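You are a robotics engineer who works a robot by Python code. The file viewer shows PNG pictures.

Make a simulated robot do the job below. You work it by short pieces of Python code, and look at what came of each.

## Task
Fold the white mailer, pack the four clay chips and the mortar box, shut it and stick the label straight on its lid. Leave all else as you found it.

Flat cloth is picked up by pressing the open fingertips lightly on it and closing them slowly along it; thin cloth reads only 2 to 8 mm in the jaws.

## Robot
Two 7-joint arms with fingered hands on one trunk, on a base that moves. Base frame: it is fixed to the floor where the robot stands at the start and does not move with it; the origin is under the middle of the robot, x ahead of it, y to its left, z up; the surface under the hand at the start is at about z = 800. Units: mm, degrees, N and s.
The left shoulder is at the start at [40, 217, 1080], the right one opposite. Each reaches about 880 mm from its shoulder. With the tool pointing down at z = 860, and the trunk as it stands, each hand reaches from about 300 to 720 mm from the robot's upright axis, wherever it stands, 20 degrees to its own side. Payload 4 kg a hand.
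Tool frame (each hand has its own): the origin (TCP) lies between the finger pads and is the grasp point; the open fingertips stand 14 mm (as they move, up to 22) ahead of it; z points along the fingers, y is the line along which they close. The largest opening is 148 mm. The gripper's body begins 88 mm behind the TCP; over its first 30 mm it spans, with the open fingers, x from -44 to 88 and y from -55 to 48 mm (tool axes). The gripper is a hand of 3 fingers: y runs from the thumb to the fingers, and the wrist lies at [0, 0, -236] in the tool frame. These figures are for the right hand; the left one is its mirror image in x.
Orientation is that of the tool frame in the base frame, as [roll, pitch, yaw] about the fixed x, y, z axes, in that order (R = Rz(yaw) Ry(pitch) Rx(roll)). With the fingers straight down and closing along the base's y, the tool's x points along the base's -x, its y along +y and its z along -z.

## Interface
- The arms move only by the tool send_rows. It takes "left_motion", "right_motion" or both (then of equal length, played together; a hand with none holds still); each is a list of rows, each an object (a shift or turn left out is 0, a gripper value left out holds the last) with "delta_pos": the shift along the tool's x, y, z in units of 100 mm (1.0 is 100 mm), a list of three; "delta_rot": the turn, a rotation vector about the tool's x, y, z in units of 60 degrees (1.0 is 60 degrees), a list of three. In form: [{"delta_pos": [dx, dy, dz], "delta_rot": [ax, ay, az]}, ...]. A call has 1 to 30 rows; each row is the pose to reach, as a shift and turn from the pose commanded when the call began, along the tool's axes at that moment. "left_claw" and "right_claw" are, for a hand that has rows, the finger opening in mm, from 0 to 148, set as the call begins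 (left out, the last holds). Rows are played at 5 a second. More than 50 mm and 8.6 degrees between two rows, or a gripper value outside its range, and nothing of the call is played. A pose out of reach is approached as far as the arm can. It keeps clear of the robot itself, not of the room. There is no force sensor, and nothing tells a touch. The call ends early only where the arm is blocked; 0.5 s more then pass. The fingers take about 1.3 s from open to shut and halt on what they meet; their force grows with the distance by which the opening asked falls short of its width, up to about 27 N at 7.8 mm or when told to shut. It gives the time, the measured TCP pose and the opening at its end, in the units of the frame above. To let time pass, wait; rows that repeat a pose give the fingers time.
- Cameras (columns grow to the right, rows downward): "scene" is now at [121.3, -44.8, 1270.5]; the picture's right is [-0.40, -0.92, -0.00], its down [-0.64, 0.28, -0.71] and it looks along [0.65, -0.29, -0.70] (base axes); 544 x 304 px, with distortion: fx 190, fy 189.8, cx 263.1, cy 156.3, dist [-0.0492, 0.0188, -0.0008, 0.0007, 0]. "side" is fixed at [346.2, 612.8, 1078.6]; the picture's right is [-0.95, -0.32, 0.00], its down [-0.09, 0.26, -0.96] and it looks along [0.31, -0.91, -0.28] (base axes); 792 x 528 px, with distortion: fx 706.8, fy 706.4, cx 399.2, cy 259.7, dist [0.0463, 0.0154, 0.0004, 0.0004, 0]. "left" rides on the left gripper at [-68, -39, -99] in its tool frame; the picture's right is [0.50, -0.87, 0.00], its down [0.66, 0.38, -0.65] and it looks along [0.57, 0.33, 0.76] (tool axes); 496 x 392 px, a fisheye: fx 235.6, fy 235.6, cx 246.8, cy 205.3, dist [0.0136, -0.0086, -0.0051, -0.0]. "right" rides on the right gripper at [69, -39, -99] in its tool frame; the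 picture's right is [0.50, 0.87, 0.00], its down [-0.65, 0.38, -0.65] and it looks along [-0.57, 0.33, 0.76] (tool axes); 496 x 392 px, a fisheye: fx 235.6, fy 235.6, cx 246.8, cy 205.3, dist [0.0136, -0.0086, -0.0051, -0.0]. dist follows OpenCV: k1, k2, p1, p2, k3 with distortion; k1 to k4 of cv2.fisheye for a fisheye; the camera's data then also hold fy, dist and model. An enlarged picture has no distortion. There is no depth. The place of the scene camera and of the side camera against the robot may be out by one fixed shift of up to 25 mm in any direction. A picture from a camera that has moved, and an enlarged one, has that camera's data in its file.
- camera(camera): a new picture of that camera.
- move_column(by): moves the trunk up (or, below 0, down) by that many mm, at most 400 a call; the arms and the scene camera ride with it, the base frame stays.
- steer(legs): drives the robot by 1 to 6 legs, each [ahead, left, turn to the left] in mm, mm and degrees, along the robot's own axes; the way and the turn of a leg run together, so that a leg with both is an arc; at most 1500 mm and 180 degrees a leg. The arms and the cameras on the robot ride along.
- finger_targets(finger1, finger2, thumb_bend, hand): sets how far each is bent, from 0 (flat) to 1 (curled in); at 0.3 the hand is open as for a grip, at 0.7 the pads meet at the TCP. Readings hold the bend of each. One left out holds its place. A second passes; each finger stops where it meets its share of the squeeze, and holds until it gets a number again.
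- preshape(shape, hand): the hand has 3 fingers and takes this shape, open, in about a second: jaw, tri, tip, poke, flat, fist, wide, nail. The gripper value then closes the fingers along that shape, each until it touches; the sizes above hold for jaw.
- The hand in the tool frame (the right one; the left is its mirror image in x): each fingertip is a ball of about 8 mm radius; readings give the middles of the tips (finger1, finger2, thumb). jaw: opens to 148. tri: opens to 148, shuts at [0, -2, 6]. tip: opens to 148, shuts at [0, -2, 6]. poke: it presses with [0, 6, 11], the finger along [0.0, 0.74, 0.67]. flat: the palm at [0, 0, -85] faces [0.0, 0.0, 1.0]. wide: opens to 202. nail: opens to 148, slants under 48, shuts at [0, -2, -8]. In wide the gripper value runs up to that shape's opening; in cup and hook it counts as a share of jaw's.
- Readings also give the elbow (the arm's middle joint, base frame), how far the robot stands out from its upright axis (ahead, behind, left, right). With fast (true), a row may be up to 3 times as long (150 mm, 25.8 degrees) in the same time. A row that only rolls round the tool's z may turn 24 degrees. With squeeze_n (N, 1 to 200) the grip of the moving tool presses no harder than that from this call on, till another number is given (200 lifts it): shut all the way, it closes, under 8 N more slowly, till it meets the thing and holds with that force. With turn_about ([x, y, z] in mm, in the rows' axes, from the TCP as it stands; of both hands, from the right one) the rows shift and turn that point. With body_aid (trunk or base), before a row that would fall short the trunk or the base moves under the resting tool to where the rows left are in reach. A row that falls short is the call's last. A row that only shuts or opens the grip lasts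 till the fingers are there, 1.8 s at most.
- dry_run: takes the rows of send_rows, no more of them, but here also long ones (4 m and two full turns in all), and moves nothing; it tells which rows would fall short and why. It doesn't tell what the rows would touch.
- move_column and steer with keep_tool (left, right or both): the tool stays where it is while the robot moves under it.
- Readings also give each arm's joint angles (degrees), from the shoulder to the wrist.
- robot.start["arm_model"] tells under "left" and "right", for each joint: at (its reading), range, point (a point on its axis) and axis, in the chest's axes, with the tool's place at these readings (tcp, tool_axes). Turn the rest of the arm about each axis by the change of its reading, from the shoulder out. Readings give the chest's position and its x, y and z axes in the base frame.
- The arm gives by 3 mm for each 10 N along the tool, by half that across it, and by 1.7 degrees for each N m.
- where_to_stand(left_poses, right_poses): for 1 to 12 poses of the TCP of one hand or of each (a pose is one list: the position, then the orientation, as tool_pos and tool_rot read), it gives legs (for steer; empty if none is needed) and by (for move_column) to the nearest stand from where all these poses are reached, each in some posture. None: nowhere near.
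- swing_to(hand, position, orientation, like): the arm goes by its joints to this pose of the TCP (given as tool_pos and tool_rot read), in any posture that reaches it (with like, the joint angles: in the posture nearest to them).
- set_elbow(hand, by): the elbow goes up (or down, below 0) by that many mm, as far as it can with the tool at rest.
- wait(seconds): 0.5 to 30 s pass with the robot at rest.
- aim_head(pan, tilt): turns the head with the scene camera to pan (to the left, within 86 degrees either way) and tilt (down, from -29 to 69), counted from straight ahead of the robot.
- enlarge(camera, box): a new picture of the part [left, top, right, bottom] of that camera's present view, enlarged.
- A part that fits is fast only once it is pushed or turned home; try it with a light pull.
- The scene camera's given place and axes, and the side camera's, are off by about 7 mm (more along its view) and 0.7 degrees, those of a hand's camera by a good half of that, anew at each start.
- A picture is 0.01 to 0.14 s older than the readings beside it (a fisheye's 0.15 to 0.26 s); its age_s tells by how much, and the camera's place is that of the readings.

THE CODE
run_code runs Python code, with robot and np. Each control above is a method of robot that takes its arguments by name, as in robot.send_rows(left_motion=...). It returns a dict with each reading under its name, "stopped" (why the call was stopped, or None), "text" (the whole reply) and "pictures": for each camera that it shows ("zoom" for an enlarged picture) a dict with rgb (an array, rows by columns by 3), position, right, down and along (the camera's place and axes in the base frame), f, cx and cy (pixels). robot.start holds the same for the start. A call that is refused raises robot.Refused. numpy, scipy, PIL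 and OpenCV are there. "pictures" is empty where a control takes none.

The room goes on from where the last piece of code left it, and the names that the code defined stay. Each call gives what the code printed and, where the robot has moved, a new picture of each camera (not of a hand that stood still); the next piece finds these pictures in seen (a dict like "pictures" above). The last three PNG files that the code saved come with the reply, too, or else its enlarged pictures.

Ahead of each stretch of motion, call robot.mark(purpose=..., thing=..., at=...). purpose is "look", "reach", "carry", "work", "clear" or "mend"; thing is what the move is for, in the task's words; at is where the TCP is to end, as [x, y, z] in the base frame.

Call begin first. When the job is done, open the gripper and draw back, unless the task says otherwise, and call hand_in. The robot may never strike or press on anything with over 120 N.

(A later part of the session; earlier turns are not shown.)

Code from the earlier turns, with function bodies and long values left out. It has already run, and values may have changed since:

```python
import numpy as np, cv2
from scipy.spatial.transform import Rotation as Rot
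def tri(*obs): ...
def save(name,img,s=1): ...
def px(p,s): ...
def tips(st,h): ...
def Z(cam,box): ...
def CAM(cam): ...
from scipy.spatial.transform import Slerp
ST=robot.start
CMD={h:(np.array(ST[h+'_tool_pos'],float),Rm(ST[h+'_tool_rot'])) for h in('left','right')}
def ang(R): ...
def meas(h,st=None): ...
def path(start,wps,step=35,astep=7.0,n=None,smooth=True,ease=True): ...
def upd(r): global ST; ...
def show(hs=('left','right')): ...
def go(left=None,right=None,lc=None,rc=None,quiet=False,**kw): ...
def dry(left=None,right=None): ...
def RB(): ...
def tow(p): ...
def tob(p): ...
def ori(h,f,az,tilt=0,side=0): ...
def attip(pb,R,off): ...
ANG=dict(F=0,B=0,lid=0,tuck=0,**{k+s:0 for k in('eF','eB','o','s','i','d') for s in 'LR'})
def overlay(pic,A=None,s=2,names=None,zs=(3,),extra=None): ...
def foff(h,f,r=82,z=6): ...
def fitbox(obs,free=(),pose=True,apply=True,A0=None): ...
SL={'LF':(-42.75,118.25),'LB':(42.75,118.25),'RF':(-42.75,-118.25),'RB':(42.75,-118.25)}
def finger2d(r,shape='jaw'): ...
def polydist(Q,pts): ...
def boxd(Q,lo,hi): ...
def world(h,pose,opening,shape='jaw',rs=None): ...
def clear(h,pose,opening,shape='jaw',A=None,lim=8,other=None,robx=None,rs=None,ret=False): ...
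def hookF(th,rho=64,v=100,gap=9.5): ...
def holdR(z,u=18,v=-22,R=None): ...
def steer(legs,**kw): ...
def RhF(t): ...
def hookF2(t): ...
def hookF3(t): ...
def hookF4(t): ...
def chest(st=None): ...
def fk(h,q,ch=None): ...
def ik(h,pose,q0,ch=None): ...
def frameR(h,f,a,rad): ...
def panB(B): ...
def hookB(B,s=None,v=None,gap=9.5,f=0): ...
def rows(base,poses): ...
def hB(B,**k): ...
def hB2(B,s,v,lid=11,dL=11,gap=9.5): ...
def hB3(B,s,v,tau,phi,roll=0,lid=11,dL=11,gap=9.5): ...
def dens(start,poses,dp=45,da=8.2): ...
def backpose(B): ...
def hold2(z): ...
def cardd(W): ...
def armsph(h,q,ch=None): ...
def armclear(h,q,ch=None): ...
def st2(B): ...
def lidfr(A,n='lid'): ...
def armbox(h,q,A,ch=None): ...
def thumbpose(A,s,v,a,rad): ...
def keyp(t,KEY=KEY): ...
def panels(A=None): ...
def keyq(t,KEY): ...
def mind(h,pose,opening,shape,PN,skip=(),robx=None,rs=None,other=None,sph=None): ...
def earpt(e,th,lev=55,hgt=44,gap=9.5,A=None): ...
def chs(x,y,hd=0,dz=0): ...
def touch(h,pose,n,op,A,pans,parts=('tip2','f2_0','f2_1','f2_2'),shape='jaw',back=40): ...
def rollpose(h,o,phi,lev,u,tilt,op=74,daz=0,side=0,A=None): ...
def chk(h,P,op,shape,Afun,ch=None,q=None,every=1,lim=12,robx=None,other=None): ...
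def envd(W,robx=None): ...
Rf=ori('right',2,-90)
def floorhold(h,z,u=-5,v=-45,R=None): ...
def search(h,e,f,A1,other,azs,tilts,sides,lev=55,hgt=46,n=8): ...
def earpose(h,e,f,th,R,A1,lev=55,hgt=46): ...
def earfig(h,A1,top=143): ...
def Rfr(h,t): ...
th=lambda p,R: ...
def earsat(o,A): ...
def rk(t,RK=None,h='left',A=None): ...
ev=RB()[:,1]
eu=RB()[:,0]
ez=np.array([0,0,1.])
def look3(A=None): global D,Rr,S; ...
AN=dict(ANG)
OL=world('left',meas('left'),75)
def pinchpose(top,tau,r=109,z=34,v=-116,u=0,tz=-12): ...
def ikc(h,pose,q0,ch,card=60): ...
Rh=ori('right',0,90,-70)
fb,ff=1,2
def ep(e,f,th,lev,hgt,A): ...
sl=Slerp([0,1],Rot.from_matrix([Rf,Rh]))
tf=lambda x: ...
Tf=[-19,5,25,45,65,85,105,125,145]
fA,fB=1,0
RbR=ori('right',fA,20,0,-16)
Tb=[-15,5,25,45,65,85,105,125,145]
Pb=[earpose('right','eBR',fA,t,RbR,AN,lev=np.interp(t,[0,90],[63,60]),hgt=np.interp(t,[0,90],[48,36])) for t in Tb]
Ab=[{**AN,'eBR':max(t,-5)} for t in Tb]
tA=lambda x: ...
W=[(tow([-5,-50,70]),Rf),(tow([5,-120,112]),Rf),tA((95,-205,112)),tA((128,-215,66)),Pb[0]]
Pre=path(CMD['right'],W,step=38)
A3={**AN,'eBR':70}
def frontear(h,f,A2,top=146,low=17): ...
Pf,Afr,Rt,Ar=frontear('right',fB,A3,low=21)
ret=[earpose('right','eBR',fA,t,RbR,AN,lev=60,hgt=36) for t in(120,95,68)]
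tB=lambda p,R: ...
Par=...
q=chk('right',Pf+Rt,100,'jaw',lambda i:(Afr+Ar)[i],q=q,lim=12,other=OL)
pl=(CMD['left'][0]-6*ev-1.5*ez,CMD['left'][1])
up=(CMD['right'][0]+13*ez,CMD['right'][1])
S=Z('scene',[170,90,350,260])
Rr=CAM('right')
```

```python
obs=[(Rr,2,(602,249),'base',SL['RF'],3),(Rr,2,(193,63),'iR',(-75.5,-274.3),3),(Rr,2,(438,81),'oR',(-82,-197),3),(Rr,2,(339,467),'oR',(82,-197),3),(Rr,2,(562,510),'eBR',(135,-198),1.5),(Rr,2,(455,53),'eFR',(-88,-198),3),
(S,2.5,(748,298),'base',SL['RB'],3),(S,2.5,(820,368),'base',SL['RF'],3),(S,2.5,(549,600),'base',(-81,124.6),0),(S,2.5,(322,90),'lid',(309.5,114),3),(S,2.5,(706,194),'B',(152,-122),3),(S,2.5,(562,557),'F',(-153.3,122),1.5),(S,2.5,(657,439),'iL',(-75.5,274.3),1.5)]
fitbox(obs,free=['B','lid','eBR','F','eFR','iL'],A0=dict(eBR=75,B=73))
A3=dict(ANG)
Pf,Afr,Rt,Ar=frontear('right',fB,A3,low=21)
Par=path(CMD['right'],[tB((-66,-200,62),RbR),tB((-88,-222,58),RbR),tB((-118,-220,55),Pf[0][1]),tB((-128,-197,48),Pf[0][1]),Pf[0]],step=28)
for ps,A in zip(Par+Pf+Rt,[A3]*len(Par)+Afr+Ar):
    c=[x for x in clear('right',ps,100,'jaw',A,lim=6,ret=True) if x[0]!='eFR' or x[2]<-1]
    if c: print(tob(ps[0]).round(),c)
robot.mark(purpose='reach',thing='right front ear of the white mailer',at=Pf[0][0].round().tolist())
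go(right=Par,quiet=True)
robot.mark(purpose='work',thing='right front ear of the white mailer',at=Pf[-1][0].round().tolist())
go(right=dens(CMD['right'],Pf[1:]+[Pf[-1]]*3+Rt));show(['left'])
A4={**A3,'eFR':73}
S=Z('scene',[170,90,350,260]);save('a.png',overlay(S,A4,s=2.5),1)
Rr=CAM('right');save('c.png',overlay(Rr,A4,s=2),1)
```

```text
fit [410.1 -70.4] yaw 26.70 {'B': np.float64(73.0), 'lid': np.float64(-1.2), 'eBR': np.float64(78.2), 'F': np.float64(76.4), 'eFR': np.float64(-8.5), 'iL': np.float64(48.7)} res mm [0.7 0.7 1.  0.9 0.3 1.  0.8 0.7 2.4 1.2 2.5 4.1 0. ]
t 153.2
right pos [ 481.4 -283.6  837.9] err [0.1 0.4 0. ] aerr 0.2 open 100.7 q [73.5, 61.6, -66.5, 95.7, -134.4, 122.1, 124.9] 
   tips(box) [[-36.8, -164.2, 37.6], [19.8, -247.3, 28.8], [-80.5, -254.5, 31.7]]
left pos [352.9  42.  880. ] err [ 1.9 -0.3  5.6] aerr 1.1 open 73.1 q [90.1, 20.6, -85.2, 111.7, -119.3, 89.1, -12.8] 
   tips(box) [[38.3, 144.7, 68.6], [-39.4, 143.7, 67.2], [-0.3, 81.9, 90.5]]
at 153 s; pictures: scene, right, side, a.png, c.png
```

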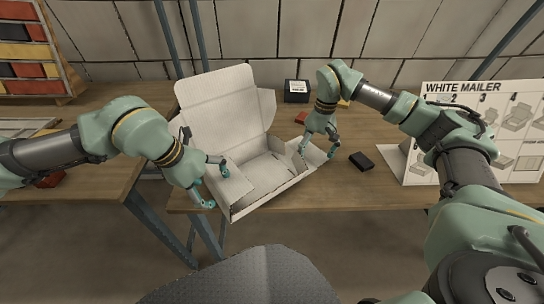

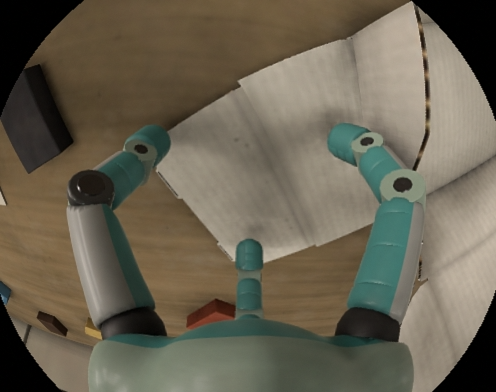

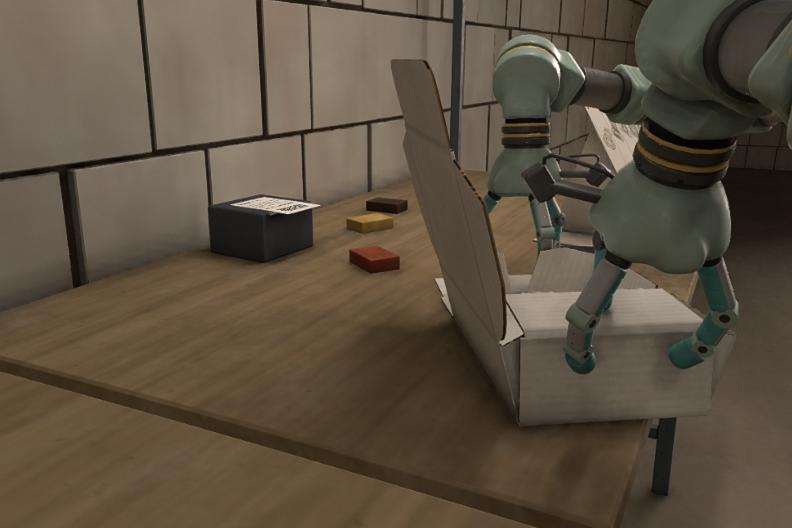

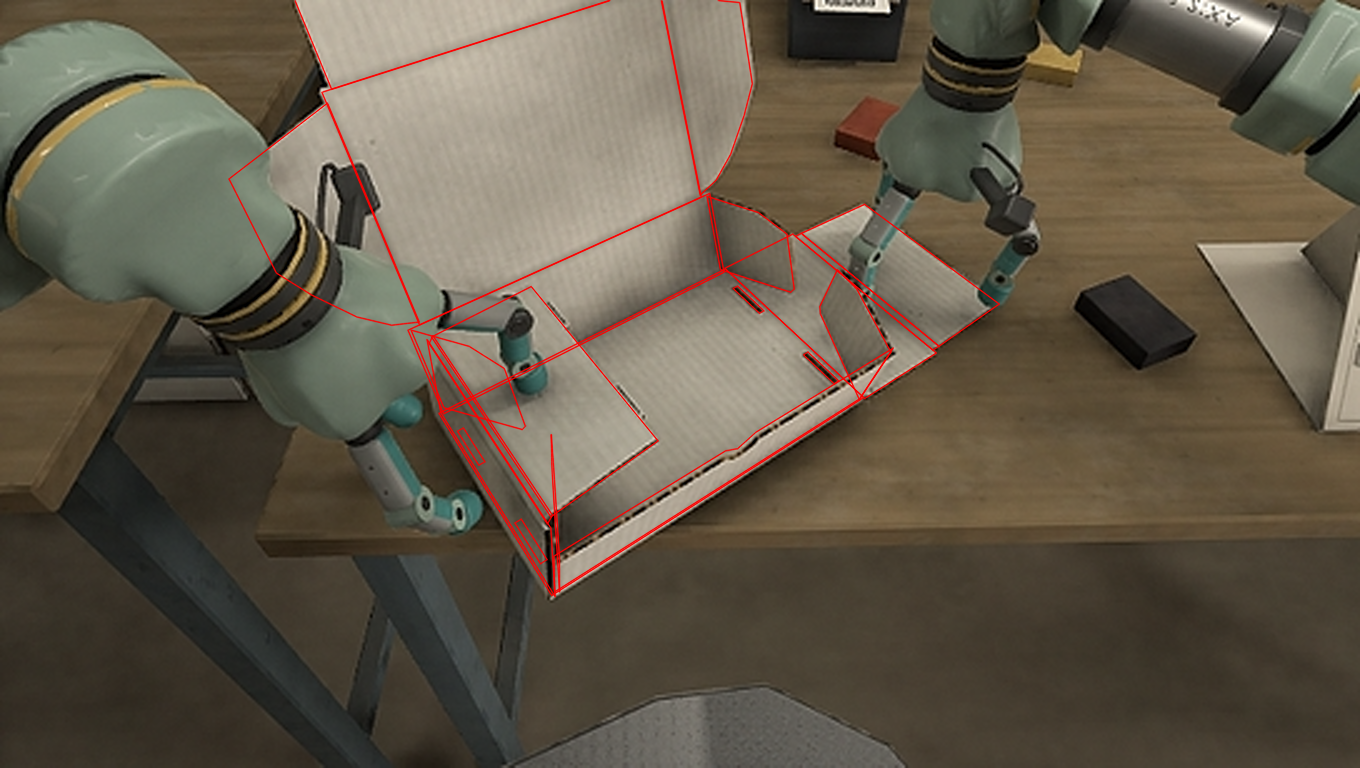

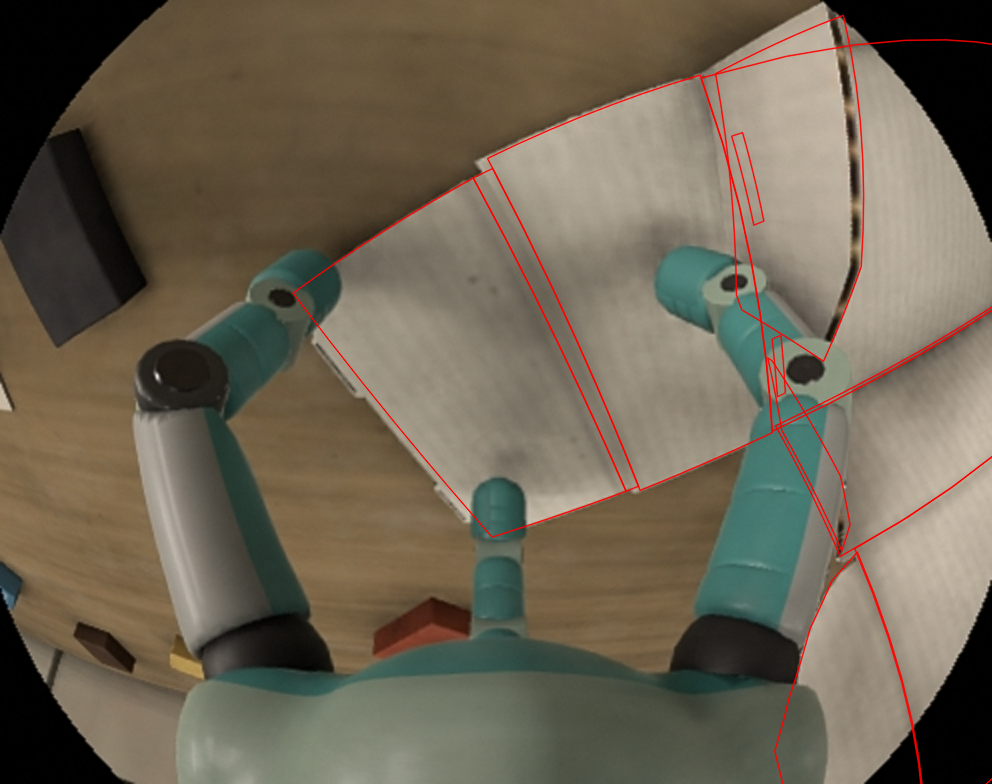

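```python
ANG.update(eFR=73,F=75.5)
R1=ori('right',0,90,-38);p1=(tow([0,-215,85]),R1)
P=path(CMD['right'],[(tow([-22,-228,62]),ori('right',0,97,-18)),p1],step=30)
q=chk('right',P,100,'jaw',ANG,lim=15,every=2)
robot.mark(purpose='reach',thing='front and back walls of the white mailer',at=p1[0].round().tolist())
go(right=P,quiet=True)
r=upd(robot.finger_targets(finger2=0.0,thumb_bend=0.0,hand='right'));print(ST['right_fingertips'],ST['right_bend']);show(['right'])
```

```text
0 [ -29. -225.   46.] [  74.   61.  -66.   90. -131.  122.  120.] e0.0 oth 533 card 67 (148, 'dR') eFR:f0_2=11.3 eFR:f0_1=12
2 [ -19. -228.   67.] [  76.   59.  -65.   77. -122.  126.  107.] e0.0 oth 571 card 53 (169, 'dR') 
4 [  -5. -220.   82.] [  75.   57.  -62.   65. -115.  128.  103.] e0.0 oth 576 card 44 (184, 'dR') 
5 [   0. -215.   85.] [  74.   56.  -61.   62. -113.  129.  103.] e0.0 oth 576 card 42 (187, 'dR') 
[[50.8, 28.4, 6.0], [-91.7, 53.3, -8.4], [0.2, -108.7, -10.9]] [0.43, 0.08, 0.02]
right pos [ 505.7 -261.2  883.8] err [-1.   1.3 -0.4] aerr 0.3 open 132.4 q [74.1, 56.6, -60.8, 64.6, -112.0, 128.4, 104.4] 
   tips(box) [[-1.3, -164.0, 115.9], [91.9, -259.7, 58.6], [-94.4, -263.0, 59.6]]
at 156 s; pictures: scene, right, side
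```

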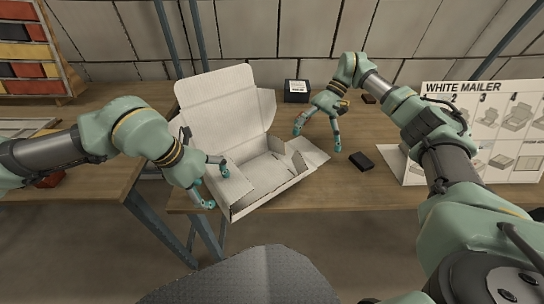

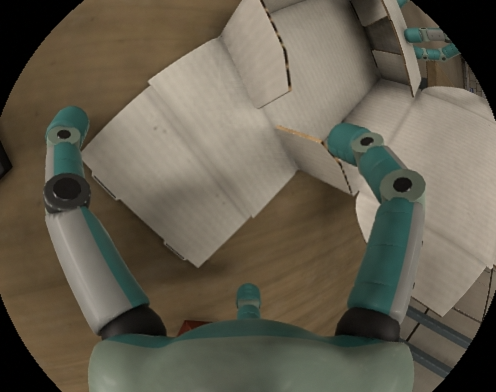

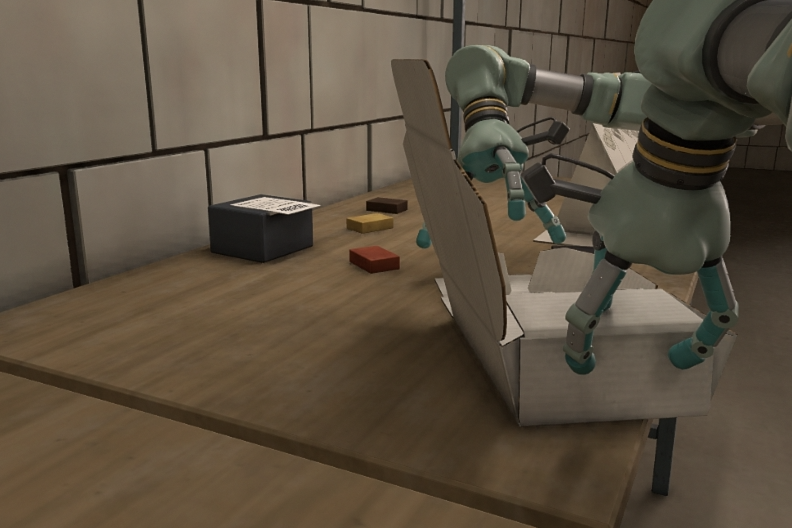

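```python
_f2=finger2d
def finger2d(r,shape='jaw'):
    if r>84:
        z=np.interp(r,[82,95,106,109,110],[6,0.5,-8.4,-11,-12]);tip=np.array([r,z]);s=np.radians(np.interp(r,[82,110],[-10,-36]))
        j3=tip+22.4*np.array([np.sin(s),-np.cos(s)]);j1=np.array([36.5,-89]);D=j3-j1;L=min(np.linalg.norm(D),84.4);e=D/np.linalg.norm(D)
        a=(51**2-33.5**2+L*L)/(2*L);return j1,j1+a*e+np.sqrt(max(51**2-a*a,0))*np.array([e[1],-e[0]]),j3,tip
    return _f2(r,shape)
pv=pinchpose(0,64,r=110,z=27,v=-142,u=0.6,tz=-12)
P=path(CMD['right'],[pinchpose(0,52,r=110,z=36,v=-195,u=0.6),pv],step=30)
q=ST['right_joint angles']
for ps in P:
    q,e=ik('right',ps,q);print(tob(ps[0]).round(),q.round(),'%.1f'%e,armclear('right',q)['card'],clear('right',ps,0,'jaw',lim=15,rs=[58,110,110]))
robot.mark(purpose='reach',thing='front and back walls of the white mailer',at=pv[0].round().tolist())
go(right=P);print(ST['right_fingertips'],ST['right_bend'])
Rr=CAM('right');save('c.png',overlay(Rr,s=2.5,extra=tips(ST,'right')),1)
S=Z('scene',[230,110,350,210]);save('a.png',overlay(S,s=2.5,extra=tips(ST,'right')),1)
```

```text
[   0. -198.   80.] [  71.   55.  -59.   64. -109.  127.  105.] 0.0 41 
[   0. -172.   74.] [  67.   55.  -55.   66. -104.  125.  108.] 0.0 41 
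[   1. -144.   72.] [ 62.  54. -51.  67. -99. 122. 111.] 0.0 43 
[   1. -121.   71.] [ 58.  52. -47.  69. -94. 120. 113.] 0.0 45 
[   1. -107.   71.] [ 55.  51. -45.  69. -91. 118. 114.] 0.0 48 F:tip2=11 F:f2_2=13.4 B:tip1=11 B:f1_2=13.4 eFR:tip2=11.7 eFR:f2_2=13.5 eBR:tip1=11.6 eBR:f1_2=13.9
t 157.9
right pos [ 457.7 -164.4  870.5] err [-1.1  1.4  0.1] aerr 0.3 open 135.9 q [53.2, 51.2, -42.2, 71.1, -92.4, 119.1, 115.3] 
   tips(box) [[-0.6, -74.7, 121.1], [97.4, -142.5, 26.2], [-96.8, -143.0, 27.0]]
[[50.8, 28.4, 6.0], [-97.7, 55.6, -14.1], [-0.1, -112.2, -14.5]] [0.43, 0.0, 0.01]
at 158 s; pictures: scene, right, side, c.png, a.png
```

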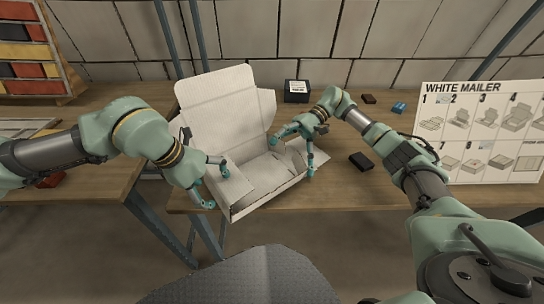

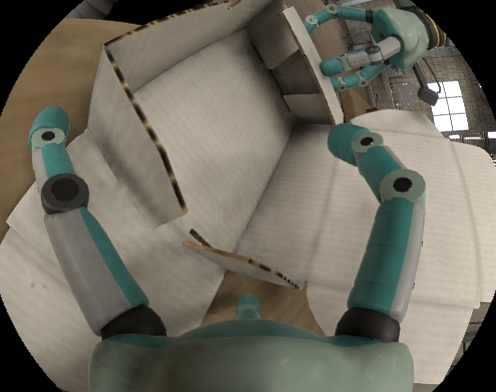

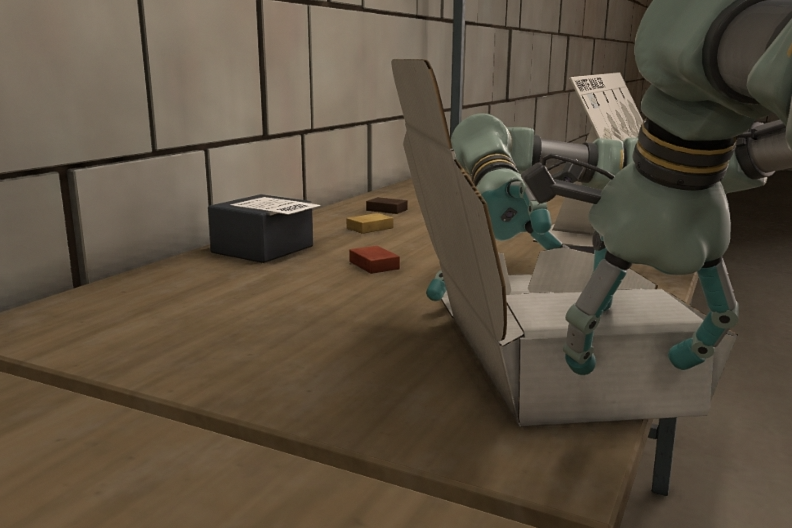

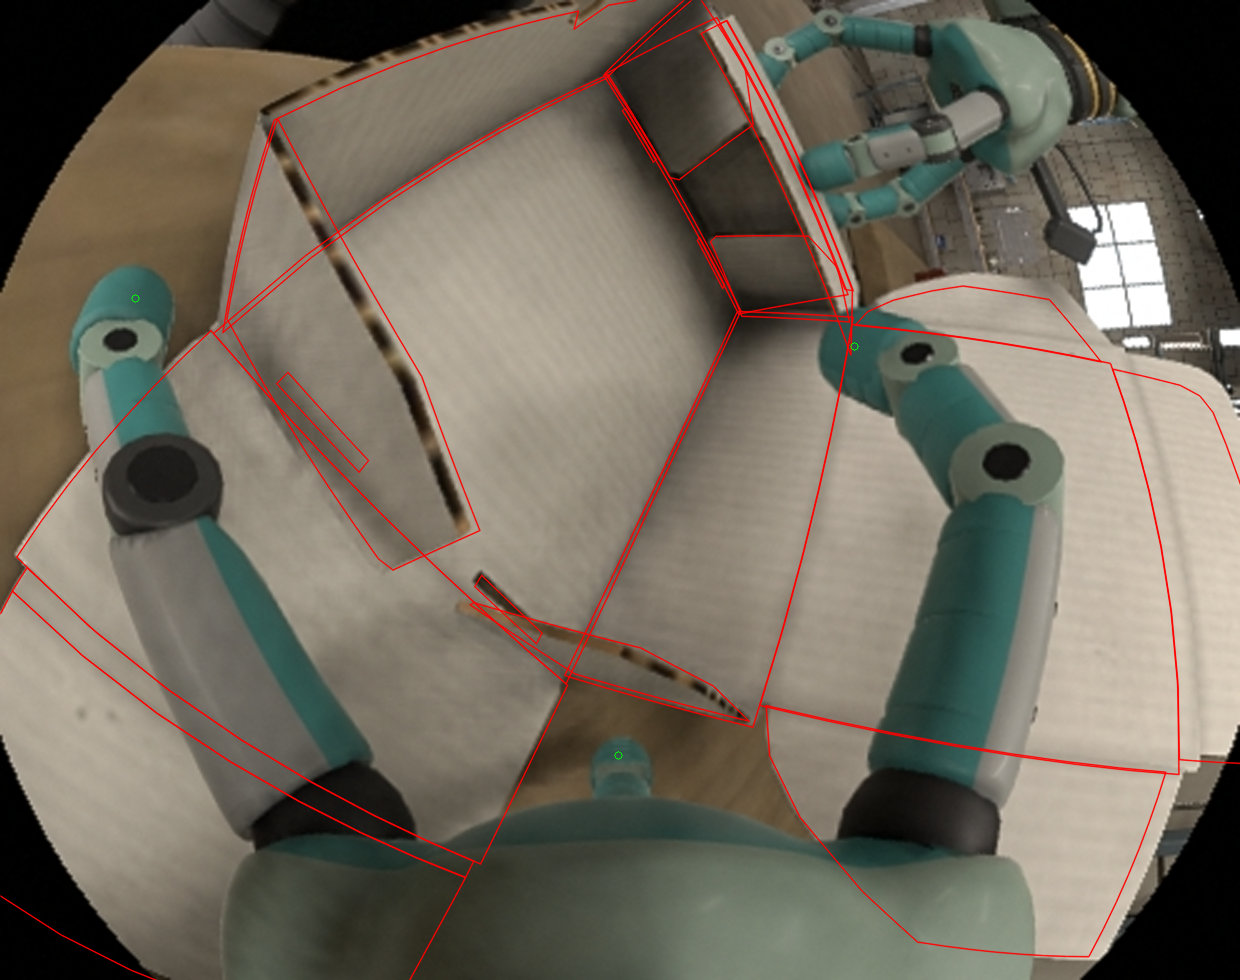

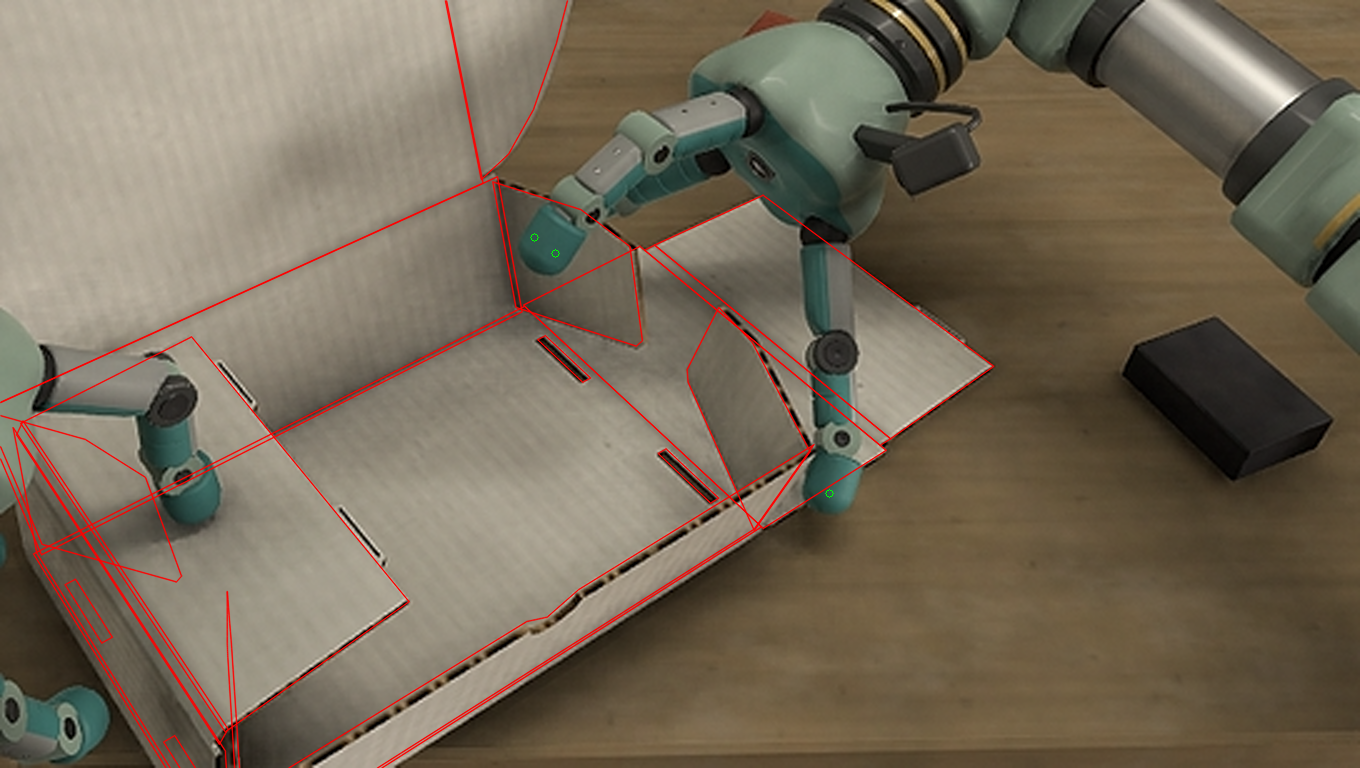

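```python
p,R=meas('right')
for a,b in(((163,473),(836,352)),((120,340),(842,438))):
    X=tri((Rr,*px(a,2.5)),(S,*px(b,2.5)));X=X[0] if isinstance(X,tuple) else X;print((R.T@(X-p)).round(1))
print([np.round(j) for j in finger2d(112)])
```

```text
[  5.8 -73.6 -55.4]
[  4.8 -99.8 -33.3]
[array([ 36., -89.]), array([ 75., -55.]), array([ 99., -30.]), array([112., -12.])]
at 158 s; pictures: none, as the robot has not moved
```

```python
pv=pinchpose(0,64,r=112.3,z=29,v=-142,u=0.3,tz=-14.3)
for dv in np.arange(0,25,.5):
    c=clear('right',(pv[0]+dv*ev,pv[1]),0,'jaw',lim=0,rs=[58,112.3,112.3])
    if c: print(dv,c);break
pV=(pv[0]+(dv+3.5)*ev,pv[1])
robot.mark(purpose='work',thing='front and back walls of the white mailer',at=pV[0].round().tolist())
go(right=path(CMD['right'],[pV],n=4)+[pV])
AE=dict(ANG)
A,pe=rollpose('left',85,50,52,0,24,A={**AE,'eFL':88,'eBL':88})
robot.mark(purpose='mend',thing='left inner wall of the white mailer',at=pe[0].round().tolist())
go(left=path(CMD['left'],[(CMD['left'][0]+14*ez+3*ev,CMD['left'][1]),pe],n=5)+[pe]);show(['right'])
Rr=CAM('right');save('c.png',overlay(Rr,A,s=2.5,extra=tips(ST,'right')),1)
D=Z('side',[420,200,792,500]);save('b.png',overlay(D,A,s=1.5,names=['oL','sL','iL','F','B','dL']),1)
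RZ=Z('right',[225,0,365,140]);save('a.png',overlay(RZ,A,s=2,names=['oL','sL','iL','eFL','eBL']),1)
```

```text
12.0 B:f1_2=-0.3 B:tip1=-0.1
t 159.5
right pos [ 450.9 -150.5  871.2] err [ 0.5 -0.7 -1.2] aerr 0.5 open 134.9 q [51.8, 50.7, -40.7, 75.2, -91.9, 116.0, 120.0] 
   tips(box) [[-0.7, -58.8, 121.5], [97.7, -125.0, 28.3], [-95.5, -127.4, 28.2]]
t 162.0
left pos [344.7  58.6 911.2] err [-1.4  1.6  1.1] aerr 0.3 open 73.5 q [91.0, 25.7, -81.3, 115.6, -116.6, 88.4, -13.3] 
   tips(box) [[38.4, 162.3, 98.4], [-39.3, 161.2, 97.2], [-0.5, 100.0, 123.9]]
right pos [ 450.8 -149.6  872.2] err [ 0.4  0.2 -0.2] aerr 0.1 open 136.5 q [51.4, 50.7, -40.2, 75.6, -91.6, 115.4, 120.7] 
   tips(box) [[-0.1, -58.2, 122.7], [99.2, -126.3, 28.6], [-96.6, -126.1, 28.5]]
at 162 s; pictures: scene, right, left, side, c.png, b.png, a.png
```

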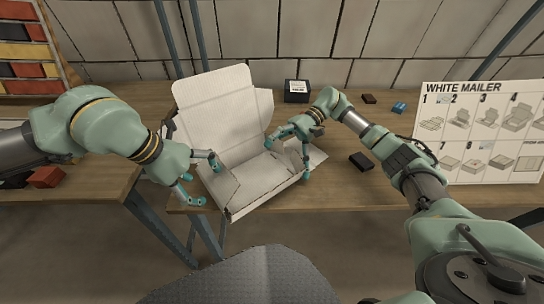

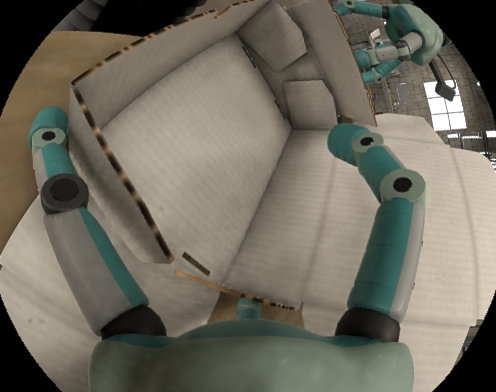

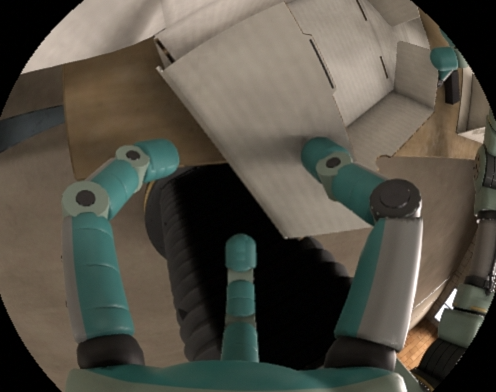

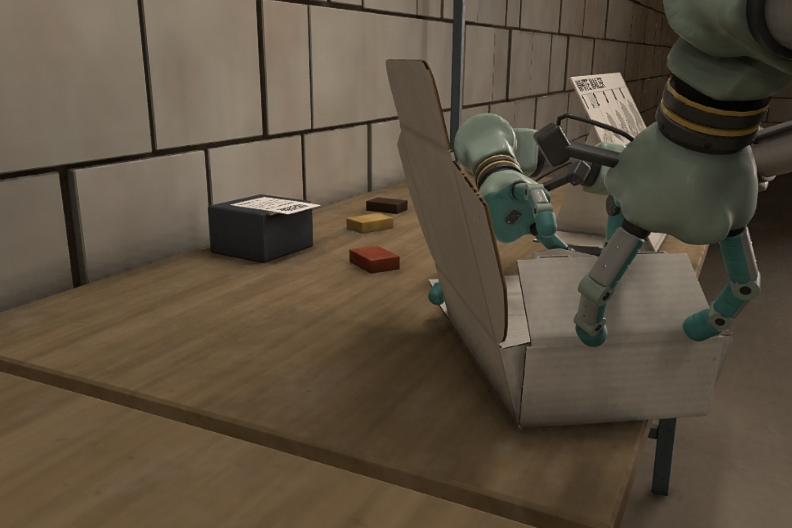

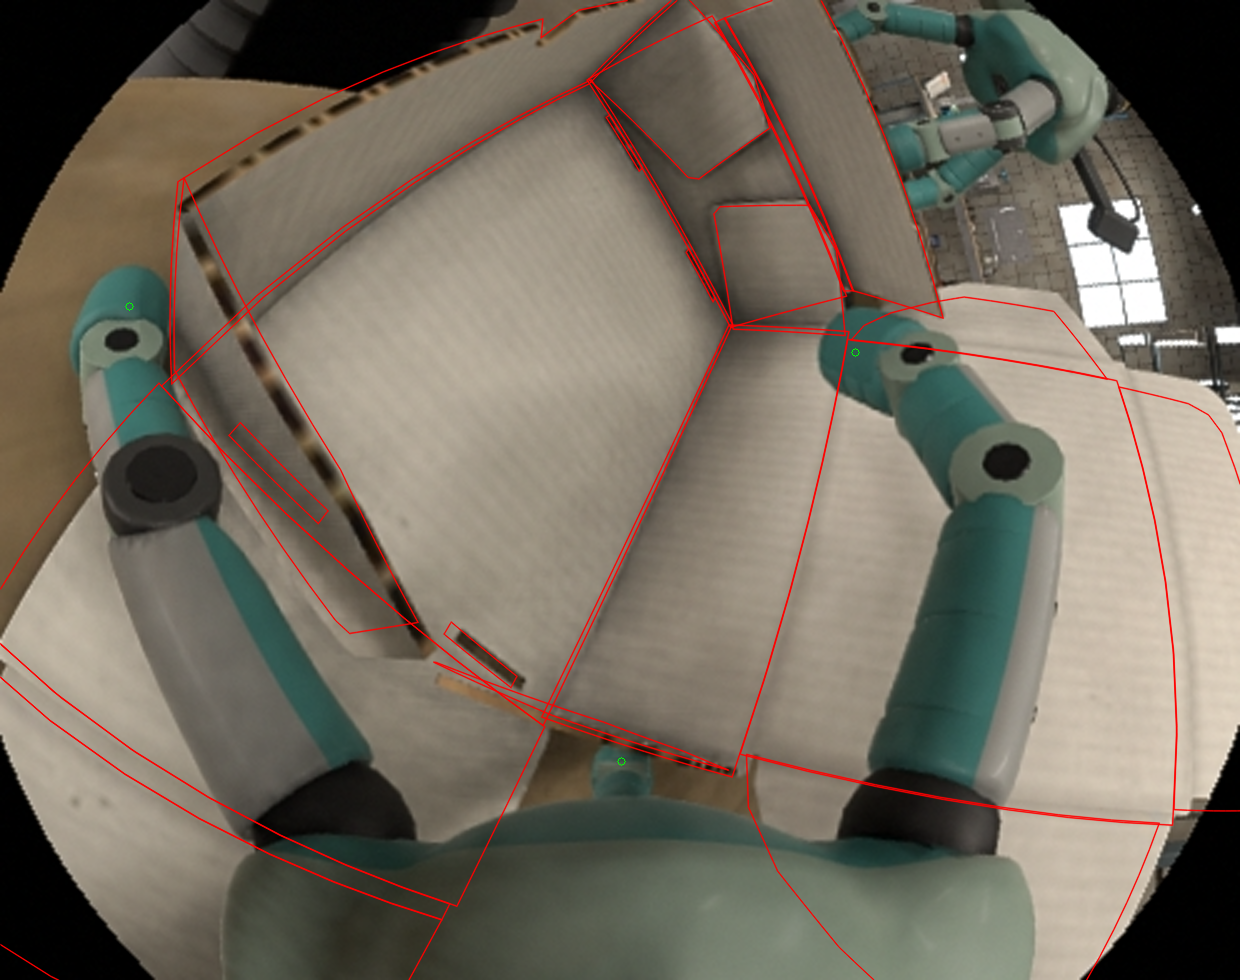

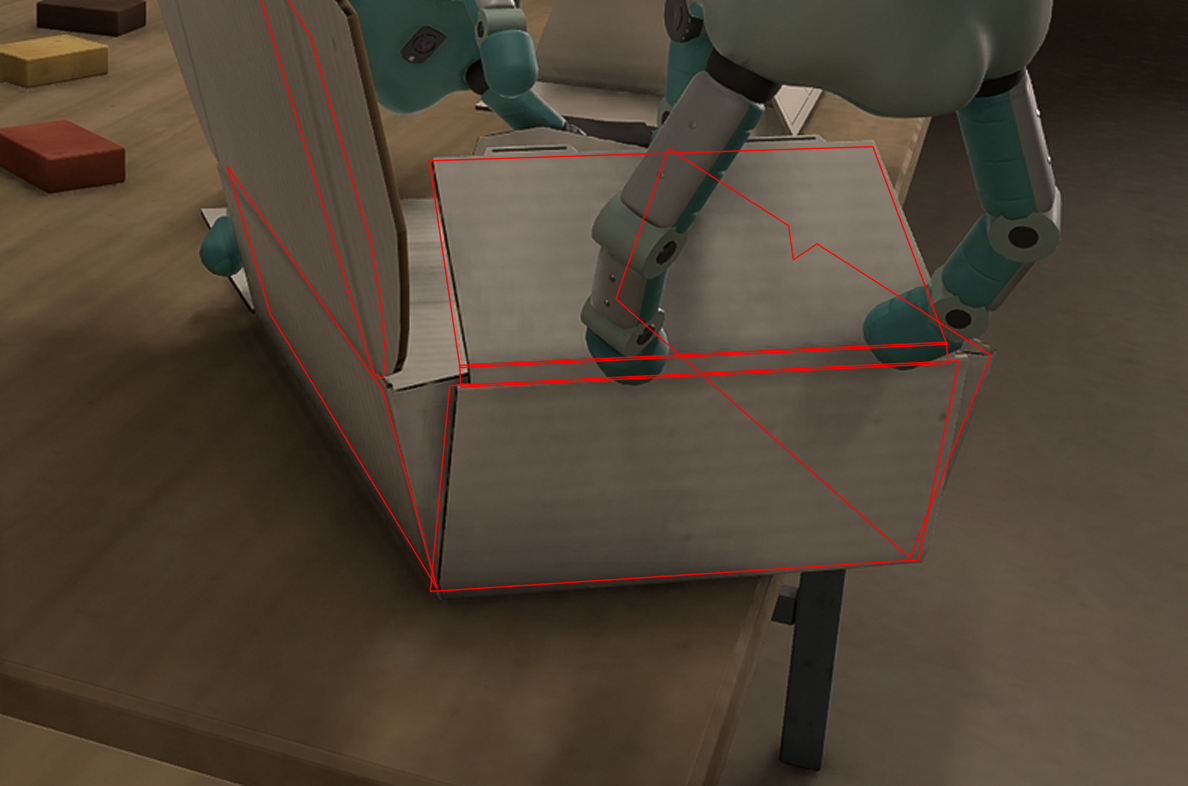

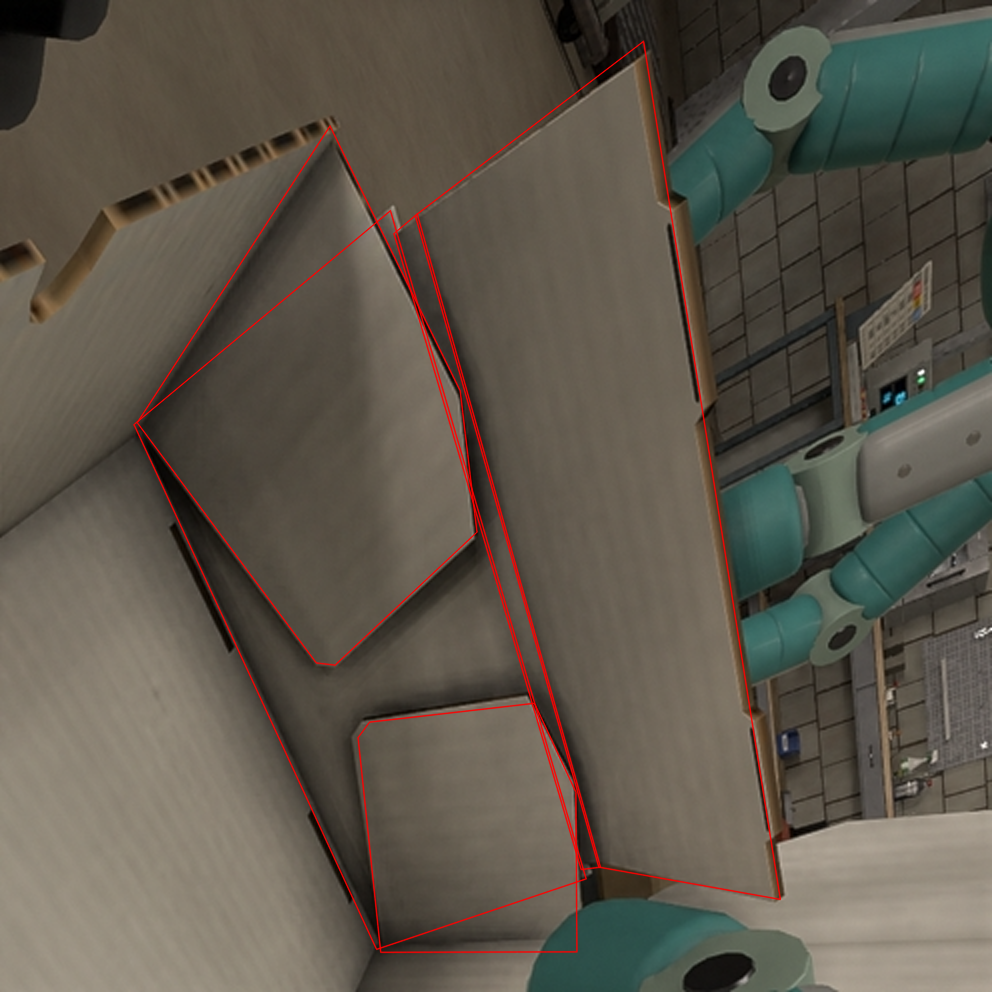

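```python
obs=[(Rr,2.5,(490,660),'base',SL['RB'],3),(Rr,2.5,(182,207),'F',(-153.3,-122),1.5),(Rr,2.5,(738,773),'B',(152,-122),1.5),(RZ,2,(202,587),'base',SL['LF'],3),(RZ,2,(330,857),'base',SL['LB'],3),(RZ,2,(333,122),'F',(-153.3,122),1.5),(RZ,2,(395,208),'oL',(-82,197),3),
(RZ,2,(530,697),'eBL',(135,198),3),(RZ,2,(477,538),'eFL',(-136,198),3),(RZ,2,(643,55),'iL',(-75.5,274.3),1.5),(RZ,2,(780,897),'iL',(75.5,274.3),1.5),(D,1.5,(456,386),'oL',(82,197),0),(D,1.5,(392,384),'B',(152,122),1.5),(D,1.5,(434,157),'iL',(75.5,274.3),0),(D,1.5,(440,598),'base',(81,124.6),0)]
Ac=fitbox(obs,free=['B','F','oL','iL','eFL','eBL'],A0=A)
print(clear('right',meas('right'),0,'jaw',lim=6,rs=[58,112.3,112.3]))
AE=dict(ANG)
RK3=[(85,50,52,0,24),(85,72,50,0,21),(85,95,47,0,18)]
KP=[rk(t,RK3) for t in np.linspace(0,2,7)[1:]]
chk('left',[k[1] for k in KP],74,'jaw',lambda i:KP[i][0],lim=8)
```

```text
fit [411.9 -69.6] yaw 27.75 {'B': np.float64(74.5), 'F': np.float64(76.4), 'oL': np.float64(84.7), 'iL': np.float64(26.7), 'eFL': np.float64(87.3), 'eBL': np.float64(87.6)} res mm [0.4 0.1 0.8 0.5 0.4 1.9 2.4 1.2 1.  2.1 0.1 1.9 3.2 1.7 1.3]
F:f2_2=-1.3 F:tip2=3.1 B:tip1=-3.5 B:f1_2=-2.6 eFR:f2_2=-0.9 eFR:tip2=3.2 eBR:tip1=-3 eBR:f1_2=-2.1
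0 [  0. 138. 107.] [  91.   24.  -82.  113. -117.   89.  -13.] e0.0 oth 178 card 635 (139, 'dL') iL:tip2=0 iL:f2_2=4.6
1 [  0. 133. 102.] [  91.   22.  -83.  112. -118.   89.  -13.] e0.0 oth 175 card 627 (135, 'dL') iL:tip2=0 iL:f2_2=5.1
2 [  0. 130.  97.] [  91.   21.  -84.  111. -118.   90.  -13.] e0.0 oth 173 card 620 (131, 'dL') iL:tip2=0 iL:f2_2=5.6
3 [ -0. 127.  92.] [  91.   20.  -85.  111. -118.   90.  -13.] e0.0 oth 170 card 613 (127, 'dL') oL:tip0=5.8 oL:tip1=5.8 sL:tip0=5.8 sL:tip1=5.8 iL:tip2=0 iL:f2_2=5.9
4 [ -0. 125.  86.] [  91.   19.  -86.  110. -119.   90.  -13.] e0.0 oth 168 card 607 (124, 'dL') oL:tip0=3.7 oL:tip1=3.7 sL:tip0=3.7 sL:tip1=3.7 iL:tip2=0 iL:f2_2=6.2
5 [ -0. 124.  80.] [  91.   19.  -86.  109. -119.   91.  -13.] e0.0 oth 165 card 602 (120, 'dL') oL:tip1=3.6 oL:tip0=3.6 sL:tip1=4.6 sL:tip0=4.6 iL:tip2=0 iL:f2_2=6.4
at 162 s; pictures: none, as the robot has not moved
```

```python
robot.mark(purpose='work',thing='left inner wall of the white mailer',at=KP[-1][1][0].round().tolist())
go(left=[k[1] for k in KP]+[KP[-1][1]]);show(['right'])
A={**KP[-1][0],'B':80,'F':80}
def lookL(A):
    global Rr,D,RZ
    Rr=CAM('right');save('c.png',overlay(Rr,A,s=2,extra=tips(ST,'right')),1)
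    D=Z('side',[420,200,792,500]);save('b.png',overlay(D,A,s=1.5,names=['oL','sL','iL','F','B','dL']),1)
    RZ=Z('right',[225,0,365,140]);save('a.png',overlay(RZ,A,s=2,names=['oL','sL','iL','eFL','eBL']),1)
lookL(A)
```

```text
t 163.8
left pos [352.9  42.  881.7] err [-1.1  1.4  2.4] aerr 0.5 open 74.9 q [91.2, 19.6, -86.0, 110.9, -119.0, 90.3, -12.1] 
   tips(box) [[38.6, 145.1, 70.7], [-39.1, 144.2, 69.5], [-0.3, 80.6, 91.5]]
right pos [ 450.6 -149.5  872.2] err [ 0.2  0.3 -0.2] aerr 0.1 open 136.5 q [51.5, 50.7, -40.3, 75.6, -91.6, 115.4, 120.8] 
   tips(box) [[-3.3, -57.9, 122.7], [94.7, -127.8, 28.6], [-101.1, -124.0, 28.5]]
at 164 s; pictures: scene, left, side, c.png, b.png, a.png
```

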